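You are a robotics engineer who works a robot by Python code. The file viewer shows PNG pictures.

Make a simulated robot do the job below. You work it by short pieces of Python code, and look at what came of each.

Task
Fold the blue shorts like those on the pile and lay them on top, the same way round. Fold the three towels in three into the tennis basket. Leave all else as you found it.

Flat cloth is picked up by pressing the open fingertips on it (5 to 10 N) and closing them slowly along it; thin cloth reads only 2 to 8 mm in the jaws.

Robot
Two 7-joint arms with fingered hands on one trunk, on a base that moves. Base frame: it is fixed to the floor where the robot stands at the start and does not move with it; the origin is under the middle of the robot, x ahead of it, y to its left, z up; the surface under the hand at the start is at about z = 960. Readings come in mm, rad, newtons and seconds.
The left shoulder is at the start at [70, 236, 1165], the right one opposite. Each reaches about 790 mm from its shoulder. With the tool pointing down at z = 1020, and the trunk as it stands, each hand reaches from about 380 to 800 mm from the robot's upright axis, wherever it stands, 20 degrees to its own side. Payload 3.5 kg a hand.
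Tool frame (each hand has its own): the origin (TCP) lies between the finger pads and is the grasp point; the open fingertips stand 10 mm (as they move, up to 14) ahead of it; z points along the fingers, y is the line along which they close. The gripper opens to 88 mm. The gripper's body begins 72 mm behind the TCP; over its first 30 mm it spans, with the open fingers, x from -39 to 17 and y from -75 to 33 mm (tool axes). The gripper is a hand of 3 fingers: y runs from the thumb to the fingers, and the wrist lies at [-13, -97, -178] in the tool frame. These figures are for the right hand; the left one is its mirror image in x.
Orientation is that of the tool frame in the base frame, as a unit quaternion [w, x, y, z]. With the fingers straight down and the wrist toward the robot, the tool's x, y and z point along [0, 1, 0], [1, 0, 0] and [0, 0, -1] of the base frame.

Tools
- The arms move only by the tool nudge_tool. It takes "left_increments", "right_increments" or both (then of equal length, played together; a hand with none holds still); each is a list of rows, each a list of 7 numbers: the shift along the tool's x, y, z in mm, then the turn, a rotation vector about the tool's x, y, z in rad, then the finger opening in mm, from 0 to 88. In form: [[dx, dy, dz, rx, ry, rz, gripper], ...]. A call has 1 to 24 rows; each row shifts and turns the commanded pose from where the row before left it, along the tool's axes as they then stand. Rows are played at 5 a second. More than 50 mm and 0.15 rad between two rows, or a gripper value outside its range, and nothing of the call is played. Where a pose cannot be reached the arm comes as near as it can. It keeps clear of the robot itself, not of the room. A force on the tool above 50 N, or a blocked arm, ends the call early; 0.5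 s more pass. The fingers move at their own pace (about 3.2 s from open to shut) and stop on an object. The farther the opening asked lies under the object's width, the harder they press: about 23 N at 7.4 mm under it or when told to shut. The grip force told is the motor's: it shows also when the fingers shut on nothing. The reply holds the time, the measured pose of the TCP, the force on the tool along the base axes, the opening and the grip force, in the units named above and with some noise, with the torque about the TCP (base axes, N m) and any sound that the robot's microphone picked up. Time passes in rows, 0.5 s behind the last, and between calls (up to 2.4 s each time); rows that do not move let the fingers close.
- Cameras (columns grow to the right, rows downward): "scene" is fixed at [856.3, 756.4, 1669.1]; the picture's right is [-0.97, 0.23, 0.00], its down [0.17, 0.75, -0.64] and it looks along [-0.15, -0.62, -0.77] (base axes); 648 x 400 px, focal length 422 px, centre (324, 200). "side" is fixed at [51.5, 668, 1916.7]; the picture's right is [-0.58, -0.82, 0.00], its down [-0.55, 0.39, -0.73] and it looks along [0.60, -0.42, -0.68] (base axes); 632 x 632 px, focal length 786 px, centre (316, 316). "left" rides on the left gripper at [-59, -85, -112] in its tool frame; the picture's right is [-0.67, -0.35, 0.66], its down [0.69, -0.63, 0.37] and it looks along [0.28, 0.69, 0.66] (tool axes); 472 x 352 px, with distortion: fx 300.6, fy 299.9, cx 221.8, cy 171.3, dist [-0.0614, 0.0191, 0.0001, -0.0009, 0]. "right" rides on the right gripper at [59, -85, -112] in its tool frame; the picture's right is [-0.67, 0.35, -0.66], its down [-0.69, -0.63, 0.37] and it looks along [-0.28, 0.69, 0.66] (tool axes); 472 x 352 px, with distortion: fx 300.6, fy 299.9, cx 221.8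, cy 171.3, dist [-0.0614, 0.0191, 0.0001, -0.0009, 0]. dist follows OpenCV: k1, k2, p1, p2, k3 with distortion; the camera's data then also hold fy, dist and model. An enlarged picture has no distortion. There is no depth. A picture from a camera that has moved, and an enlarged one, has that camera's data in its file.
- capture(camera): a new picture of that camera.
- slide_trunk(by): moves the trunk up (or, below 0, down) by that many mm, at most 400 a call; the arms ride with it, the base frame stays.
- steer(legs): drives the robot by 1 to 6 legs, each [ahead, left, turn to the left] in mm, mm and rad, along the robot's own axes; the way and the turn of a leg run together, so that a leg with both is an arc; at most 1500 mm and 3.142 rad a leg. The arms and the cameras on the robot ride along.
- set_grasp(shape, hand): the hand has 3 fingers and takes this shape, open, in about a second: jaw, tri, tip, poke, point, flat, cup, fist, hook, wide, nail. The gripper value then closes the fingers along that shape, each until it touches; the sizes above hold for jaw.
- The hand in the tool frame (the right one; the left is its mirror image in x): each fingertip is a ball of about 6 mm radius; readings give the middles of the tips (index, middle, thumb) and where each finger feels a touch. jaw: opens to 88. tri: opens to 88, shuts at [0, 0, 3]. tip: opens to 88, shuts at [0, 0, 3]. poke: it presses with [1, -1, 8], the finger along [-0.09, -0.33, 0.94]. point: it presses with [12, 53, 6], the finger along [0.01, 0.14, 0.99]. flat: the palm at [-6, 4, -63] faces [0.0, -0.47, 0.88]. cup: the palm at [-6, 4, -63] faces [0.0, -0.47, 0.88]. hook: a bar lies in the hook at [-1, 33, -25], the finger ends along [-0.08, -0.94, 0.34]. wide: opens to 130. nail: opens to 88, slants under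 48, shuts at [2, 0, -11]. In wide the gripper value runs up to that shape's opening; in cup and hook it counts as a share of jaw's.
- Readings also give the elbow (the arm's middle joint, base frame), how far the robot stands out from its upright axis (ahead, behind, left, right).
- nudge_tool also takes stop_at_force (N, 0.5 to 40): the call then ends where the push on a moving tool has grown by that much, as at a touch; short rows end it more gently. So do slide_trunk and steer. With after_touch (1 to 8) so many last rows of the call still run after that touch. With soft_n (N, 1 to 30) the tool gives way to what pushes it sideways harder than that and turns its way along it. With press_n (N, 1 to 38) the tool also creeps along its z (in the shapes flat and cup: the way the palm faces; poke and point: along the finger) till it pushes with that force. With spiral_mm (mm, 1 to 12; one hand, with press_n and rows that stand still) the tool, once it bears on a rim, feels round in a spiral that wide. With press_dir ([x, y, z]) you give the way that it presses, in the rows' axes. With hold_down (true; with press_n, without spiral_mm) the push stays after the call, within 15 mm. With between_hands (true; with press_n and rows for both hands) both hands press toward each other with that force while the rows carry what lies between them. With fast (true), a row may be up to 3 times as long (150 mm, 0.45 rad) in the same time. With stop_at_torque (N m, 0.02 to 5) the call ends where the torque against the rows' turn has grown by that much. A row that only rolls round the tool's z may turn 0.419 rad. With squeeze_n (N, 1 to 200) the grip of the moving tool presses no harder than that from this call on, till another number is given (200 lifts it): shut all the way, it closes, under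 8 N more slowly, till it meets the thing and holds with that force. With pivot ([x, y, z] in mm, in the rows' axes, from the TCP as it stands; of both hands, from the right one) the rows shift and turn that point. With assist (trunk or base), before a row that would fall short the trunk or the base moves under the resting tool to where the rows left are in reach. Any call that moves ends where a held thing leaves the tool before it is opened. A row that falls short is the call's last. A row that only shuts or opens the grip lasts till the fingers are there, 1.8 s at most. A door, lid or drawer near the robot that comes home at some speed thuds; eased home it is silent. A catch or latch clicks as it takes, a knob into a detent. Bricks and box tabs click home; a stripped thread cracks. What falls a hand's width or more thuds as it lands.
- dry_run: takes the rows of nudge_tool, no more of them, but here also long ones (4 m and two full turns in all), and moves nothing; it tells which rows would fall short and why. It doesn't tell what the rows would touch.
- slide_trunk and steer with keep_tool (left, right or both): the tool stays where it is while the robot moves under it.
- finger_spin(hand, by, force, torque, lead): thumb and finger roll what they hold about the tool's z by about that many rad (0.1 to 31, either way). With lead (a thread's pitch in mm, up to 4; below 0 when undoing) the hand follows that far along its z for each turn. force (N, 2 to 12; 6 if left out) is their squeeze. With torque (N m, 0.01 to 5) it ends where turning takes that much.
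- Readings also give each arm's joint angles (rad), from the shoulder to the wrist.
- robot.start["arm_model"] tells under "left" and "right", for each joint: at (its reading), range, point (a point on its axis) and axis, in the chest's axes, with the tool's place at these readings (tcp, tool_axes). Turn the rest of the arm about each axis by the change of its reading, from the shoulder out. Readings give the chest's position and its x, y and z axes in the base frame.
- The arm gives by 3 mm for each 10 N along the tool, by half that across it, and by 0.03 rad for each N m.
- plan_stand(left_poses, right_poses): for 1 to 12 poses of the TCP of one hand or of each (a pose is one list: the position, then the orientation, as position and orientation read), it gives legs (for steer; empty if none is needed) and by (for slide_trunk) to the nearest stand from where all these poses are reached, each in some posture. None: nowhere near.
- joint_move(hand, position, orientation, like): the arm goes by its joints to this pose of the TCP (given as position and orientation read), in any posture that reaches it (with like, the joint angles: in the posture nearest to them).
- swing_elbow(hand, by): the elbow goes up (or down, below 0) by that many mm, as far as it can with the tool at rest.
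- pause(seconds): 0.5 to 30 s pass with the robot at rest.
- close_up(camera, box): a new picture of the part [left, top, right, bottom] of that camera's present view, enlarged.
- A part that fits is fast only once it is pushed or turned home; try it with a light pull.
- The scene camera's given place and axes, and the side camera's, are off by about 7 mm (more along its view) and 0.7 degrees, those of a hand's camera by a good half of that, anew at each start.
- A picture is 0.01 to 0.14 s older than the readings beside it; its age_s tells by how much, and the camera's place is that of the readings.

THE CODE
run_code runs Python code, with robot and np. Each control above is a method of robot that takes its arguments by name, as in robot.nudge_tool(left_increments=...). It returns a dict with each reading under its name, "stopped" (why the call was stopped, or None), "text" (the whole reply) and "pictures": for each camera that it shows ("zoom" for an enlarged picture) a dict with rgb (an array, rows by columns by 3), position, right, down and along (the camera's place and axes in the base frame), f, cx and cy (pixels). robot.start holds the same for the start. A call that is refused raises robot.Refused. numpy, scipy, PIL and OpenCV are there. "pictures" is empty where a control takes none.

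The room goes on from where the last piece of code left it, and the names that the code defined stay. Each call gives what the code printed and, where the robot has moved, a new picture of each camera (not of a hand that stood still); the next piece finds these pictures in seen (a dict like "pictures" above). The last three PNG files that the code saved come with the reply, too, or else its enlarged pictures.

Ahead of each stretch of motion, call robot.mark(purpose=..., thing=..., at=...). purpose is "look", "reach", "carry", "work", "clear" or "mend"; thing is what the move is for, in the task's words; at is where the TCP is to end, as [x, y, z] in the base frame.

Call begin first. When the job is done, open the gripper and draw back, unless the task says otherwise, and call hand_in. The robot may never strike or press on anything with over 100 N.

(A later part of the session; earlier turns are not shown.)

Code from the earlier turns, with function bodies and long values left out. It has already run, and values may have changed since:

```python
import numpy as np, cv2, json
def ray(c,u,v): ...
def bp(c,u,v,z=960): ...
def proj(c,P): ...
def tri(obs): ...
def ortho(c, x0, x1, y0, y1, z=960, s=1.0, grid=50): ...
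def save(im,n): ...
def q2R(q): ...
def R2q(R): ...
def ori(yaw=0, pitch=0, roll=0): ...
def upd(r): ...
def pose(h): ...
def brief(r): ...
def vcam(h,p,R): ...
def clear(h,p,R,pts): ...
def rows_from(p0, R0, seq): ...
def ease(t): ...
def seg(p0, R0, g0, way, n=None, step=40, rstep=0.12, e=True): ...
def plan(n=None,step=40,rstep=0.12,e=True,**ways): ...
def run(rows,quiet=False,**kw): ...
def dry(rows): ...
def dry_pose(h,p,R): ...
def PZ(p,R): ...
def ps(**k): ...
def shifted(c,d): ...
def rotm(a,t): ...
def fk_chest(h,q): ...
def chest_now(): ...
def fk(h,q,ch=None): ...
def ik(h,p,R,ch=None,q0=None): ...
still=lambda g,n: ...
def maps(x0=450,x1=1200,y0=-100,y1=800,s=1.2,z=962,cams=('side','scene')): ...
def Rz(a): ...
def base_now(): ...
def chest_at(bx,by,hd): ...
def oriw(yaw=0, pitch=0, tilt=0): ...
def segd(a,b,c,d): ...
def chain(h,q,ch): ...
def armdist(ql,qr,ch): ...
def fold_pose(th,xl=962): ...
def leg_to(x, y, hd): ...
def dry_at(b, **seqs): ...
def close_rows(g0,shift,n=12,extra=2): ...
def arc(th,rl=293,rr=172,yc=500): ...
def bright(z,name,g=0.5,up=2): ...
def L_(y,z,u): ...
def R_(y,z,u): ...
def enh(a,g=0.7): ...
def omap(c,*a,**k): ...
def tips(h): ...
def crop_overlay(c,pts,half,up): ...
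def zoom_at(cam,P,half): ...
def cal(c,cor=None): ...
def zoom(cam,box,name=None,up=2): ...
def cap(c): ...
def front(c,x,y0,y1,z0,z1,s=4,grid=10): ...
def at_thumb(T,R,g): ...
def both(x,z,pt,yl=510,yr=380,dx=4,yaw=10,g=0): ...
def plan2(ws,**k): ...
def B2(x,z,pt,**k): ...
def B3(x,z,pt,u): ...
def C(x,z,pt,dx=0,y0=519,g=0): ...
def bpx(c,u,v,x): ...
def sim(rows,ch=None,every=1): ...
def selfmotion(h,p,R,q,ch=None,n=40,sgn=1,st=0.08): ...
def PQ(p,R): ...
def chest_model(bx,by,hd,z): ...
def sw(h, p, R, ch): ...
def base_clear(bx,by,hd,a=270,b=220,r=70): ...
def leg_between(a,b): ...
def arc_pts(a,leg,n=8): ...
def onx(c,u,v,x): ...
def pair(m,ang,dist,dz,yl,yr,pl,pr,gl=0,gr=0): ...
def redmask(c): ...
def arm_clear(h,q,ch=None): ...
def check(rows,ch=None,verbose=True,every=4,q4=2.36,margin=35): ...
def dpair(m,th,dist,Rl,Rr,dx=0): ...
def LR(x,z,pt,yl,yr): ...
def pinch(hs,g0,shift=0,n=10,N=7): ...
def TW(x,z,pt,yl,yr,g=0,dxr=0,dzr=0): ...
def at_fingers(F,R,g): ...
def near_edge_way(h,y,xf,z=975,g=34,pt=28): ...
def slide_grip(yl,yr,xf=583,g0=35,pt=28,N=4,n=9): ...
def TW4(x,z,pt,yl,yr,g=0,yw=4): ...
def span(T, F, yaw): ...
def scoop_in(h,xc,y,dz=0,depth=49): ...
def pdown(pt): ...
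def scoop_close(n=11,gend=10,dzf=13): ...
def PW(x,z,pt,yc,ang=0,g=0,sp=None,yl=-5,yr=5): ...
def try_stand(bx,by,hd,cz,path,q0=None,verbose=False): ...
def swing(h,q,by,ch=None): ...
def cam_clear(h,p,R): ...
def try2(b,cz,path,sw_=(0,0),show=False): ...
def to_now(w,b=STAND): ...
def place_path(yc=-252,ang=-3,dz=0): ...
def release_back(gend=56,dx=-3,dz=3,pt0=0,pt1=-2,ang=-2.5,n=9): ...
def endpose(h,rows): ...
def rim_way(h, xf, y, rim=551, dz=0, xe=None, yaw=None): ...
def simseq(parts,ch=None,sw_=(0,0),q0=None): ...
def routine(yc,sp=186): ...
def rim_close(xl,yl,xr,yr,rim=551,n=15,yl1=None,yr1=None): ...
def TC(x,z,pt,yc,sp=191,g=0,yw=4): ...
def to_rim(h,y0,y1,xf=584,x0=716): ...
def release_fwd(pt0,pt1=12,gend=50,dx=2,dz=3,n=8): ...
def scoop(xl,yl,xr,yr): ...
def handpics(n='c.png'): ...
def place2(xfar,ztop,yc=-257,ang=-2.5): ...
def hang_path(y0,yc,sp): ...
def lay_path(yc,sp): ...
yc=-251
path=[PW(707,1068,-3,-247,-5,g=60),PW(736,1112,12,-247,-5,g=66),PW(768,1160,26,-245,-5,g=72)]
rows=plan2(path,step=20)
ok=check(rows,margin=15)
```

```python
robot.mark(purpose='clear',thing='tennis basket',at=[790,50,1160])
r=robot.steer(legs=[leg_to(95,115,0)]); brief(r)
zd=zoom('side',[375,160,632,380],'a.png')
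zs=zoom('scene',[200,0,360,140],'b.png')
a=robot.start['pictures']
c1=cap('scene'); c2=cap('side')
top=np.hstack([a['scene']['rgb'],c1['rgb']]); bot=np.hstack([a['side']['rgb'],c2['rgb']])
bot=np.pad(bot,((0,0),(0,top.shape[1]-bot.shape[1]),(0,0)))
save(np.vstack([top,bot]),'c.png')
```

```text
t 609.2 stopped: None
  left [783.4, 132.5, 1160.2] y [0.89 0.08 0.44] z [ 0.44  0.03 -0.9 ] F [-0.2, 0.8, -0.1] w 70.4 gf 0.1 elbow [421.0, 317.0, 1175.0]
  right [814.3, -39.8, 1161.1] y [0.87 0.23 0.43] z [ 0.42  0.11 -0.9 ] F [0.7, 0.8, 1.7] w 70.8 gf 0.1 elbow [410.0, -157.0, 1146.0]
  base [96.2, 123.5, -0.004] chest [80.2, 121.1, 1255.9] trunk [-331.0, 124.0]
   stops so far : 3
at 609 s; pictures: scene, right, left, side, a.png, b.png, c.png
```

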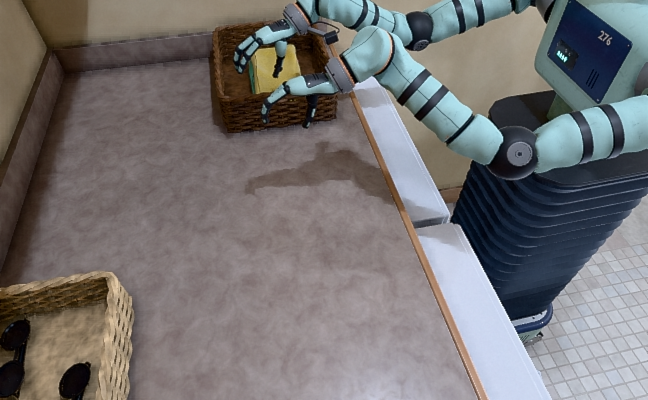

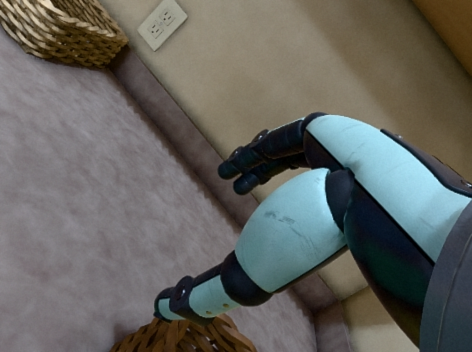

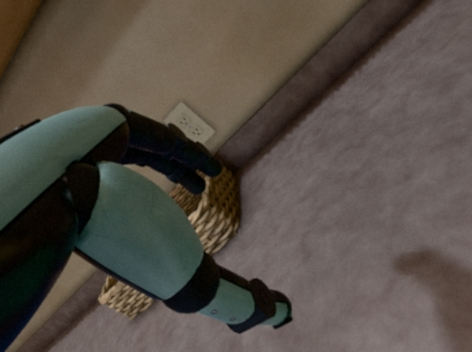

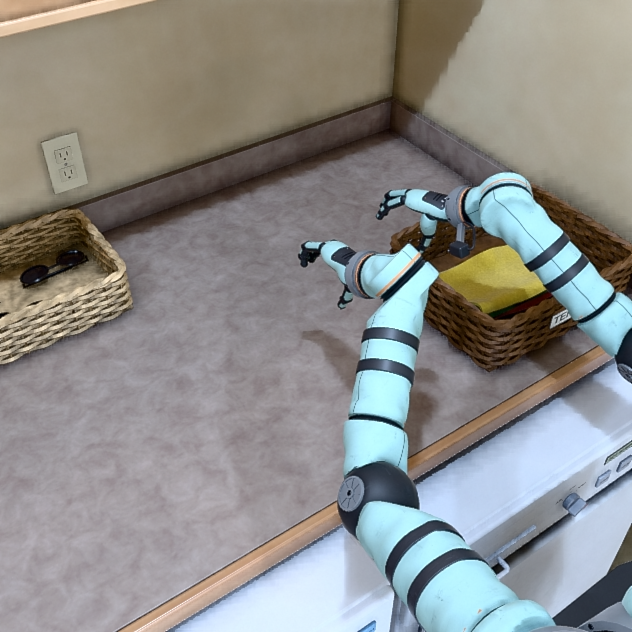

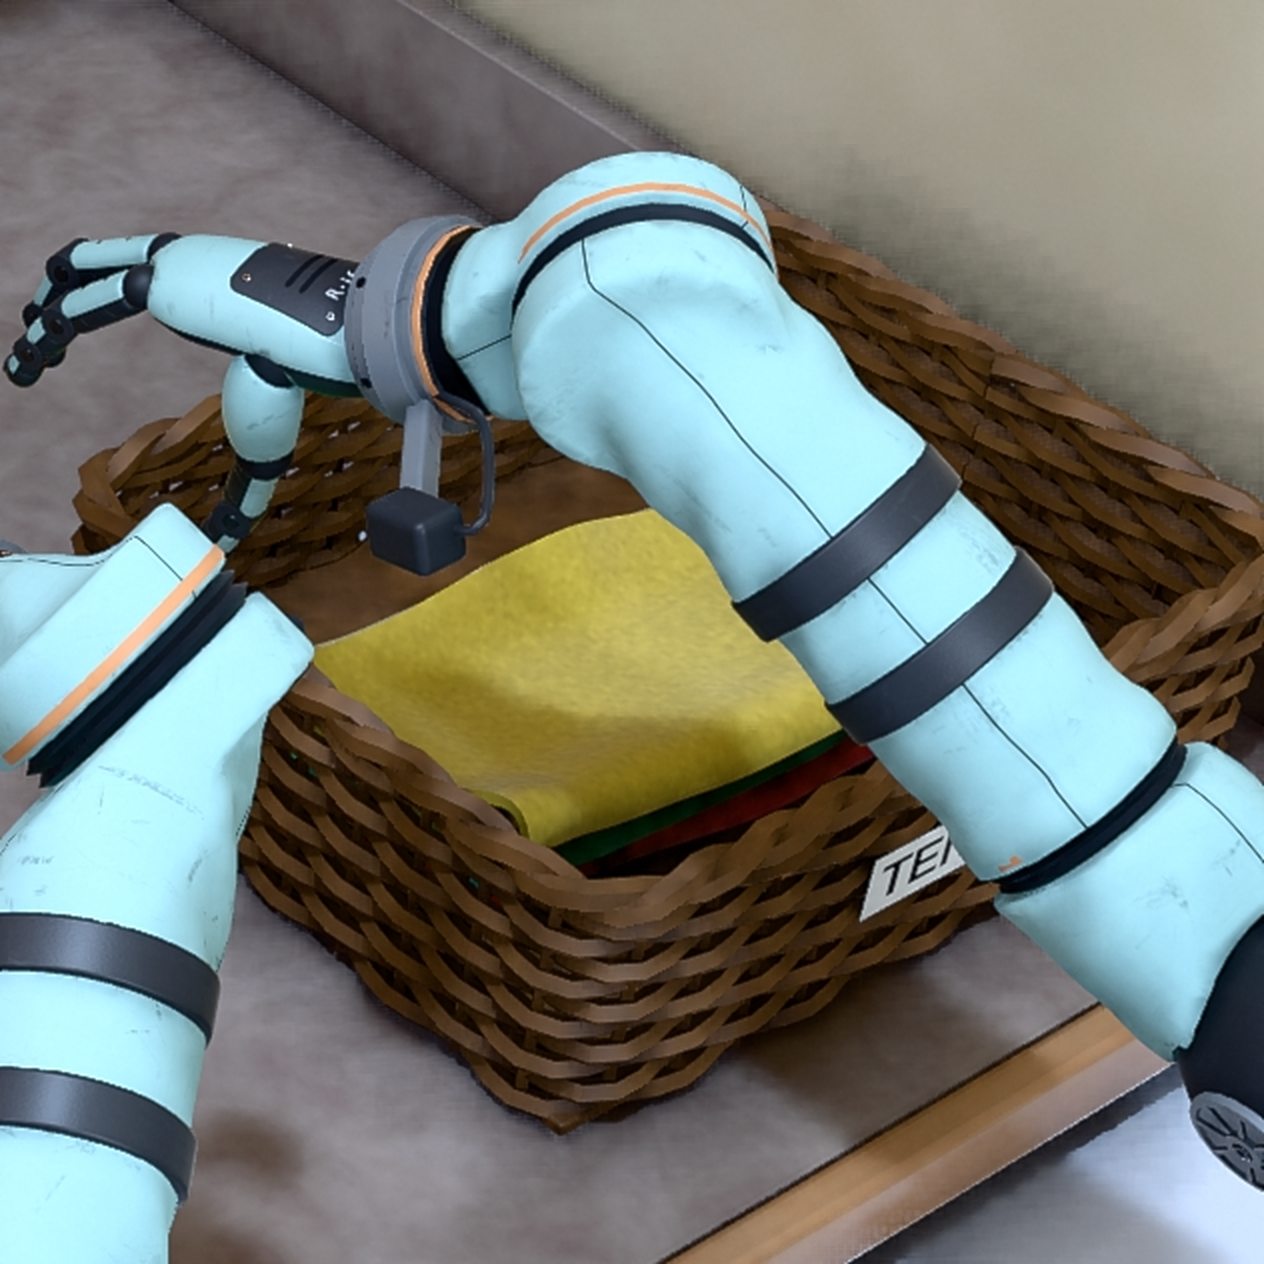

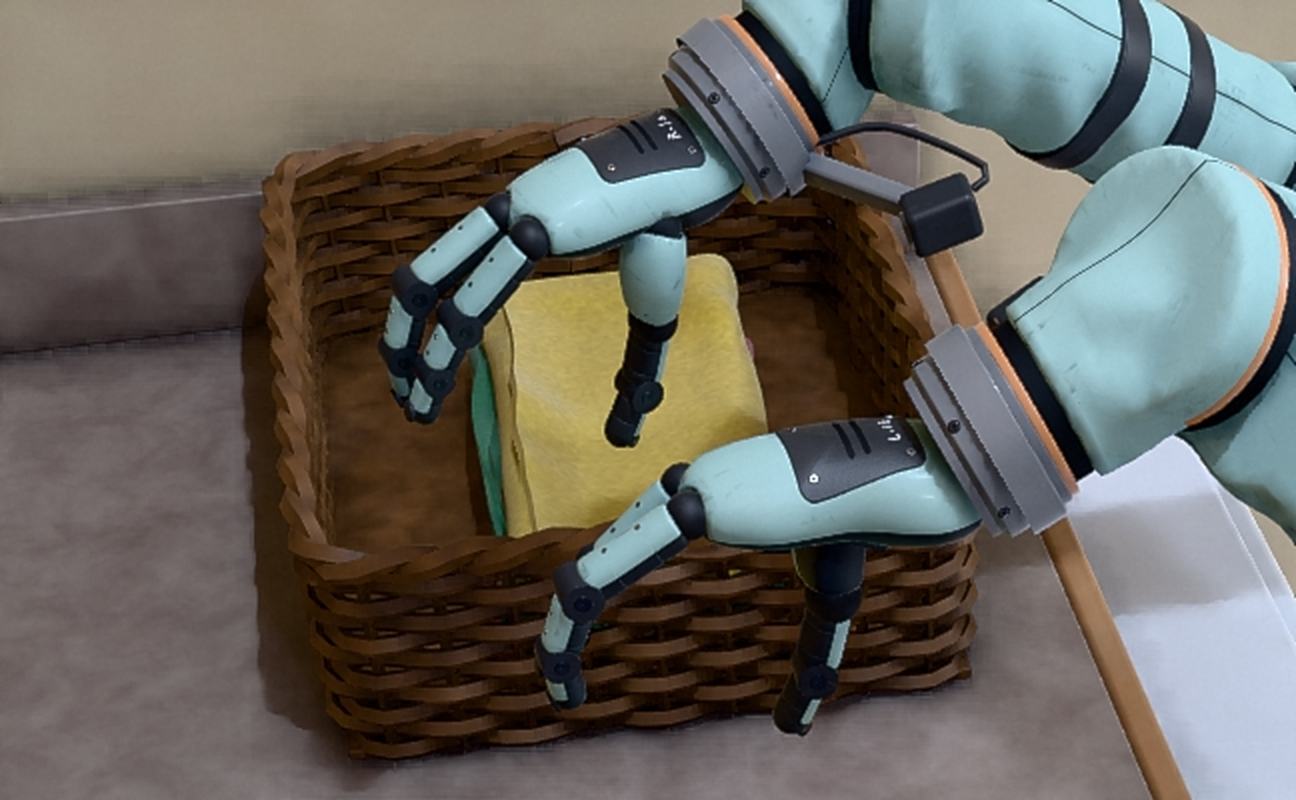

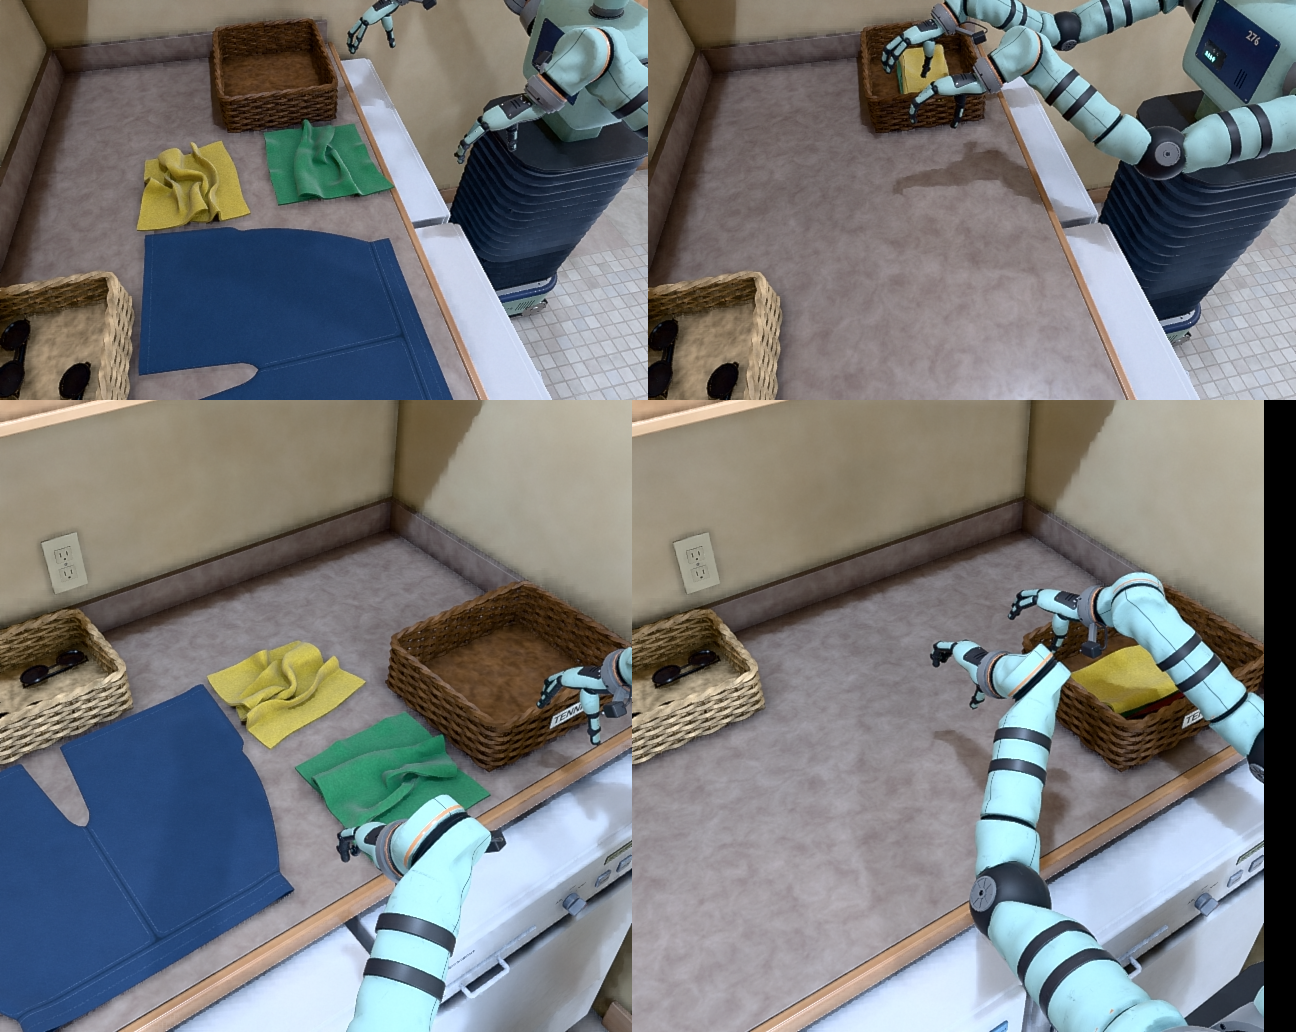

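Request:
hand_in()

```text
Handed in.
```

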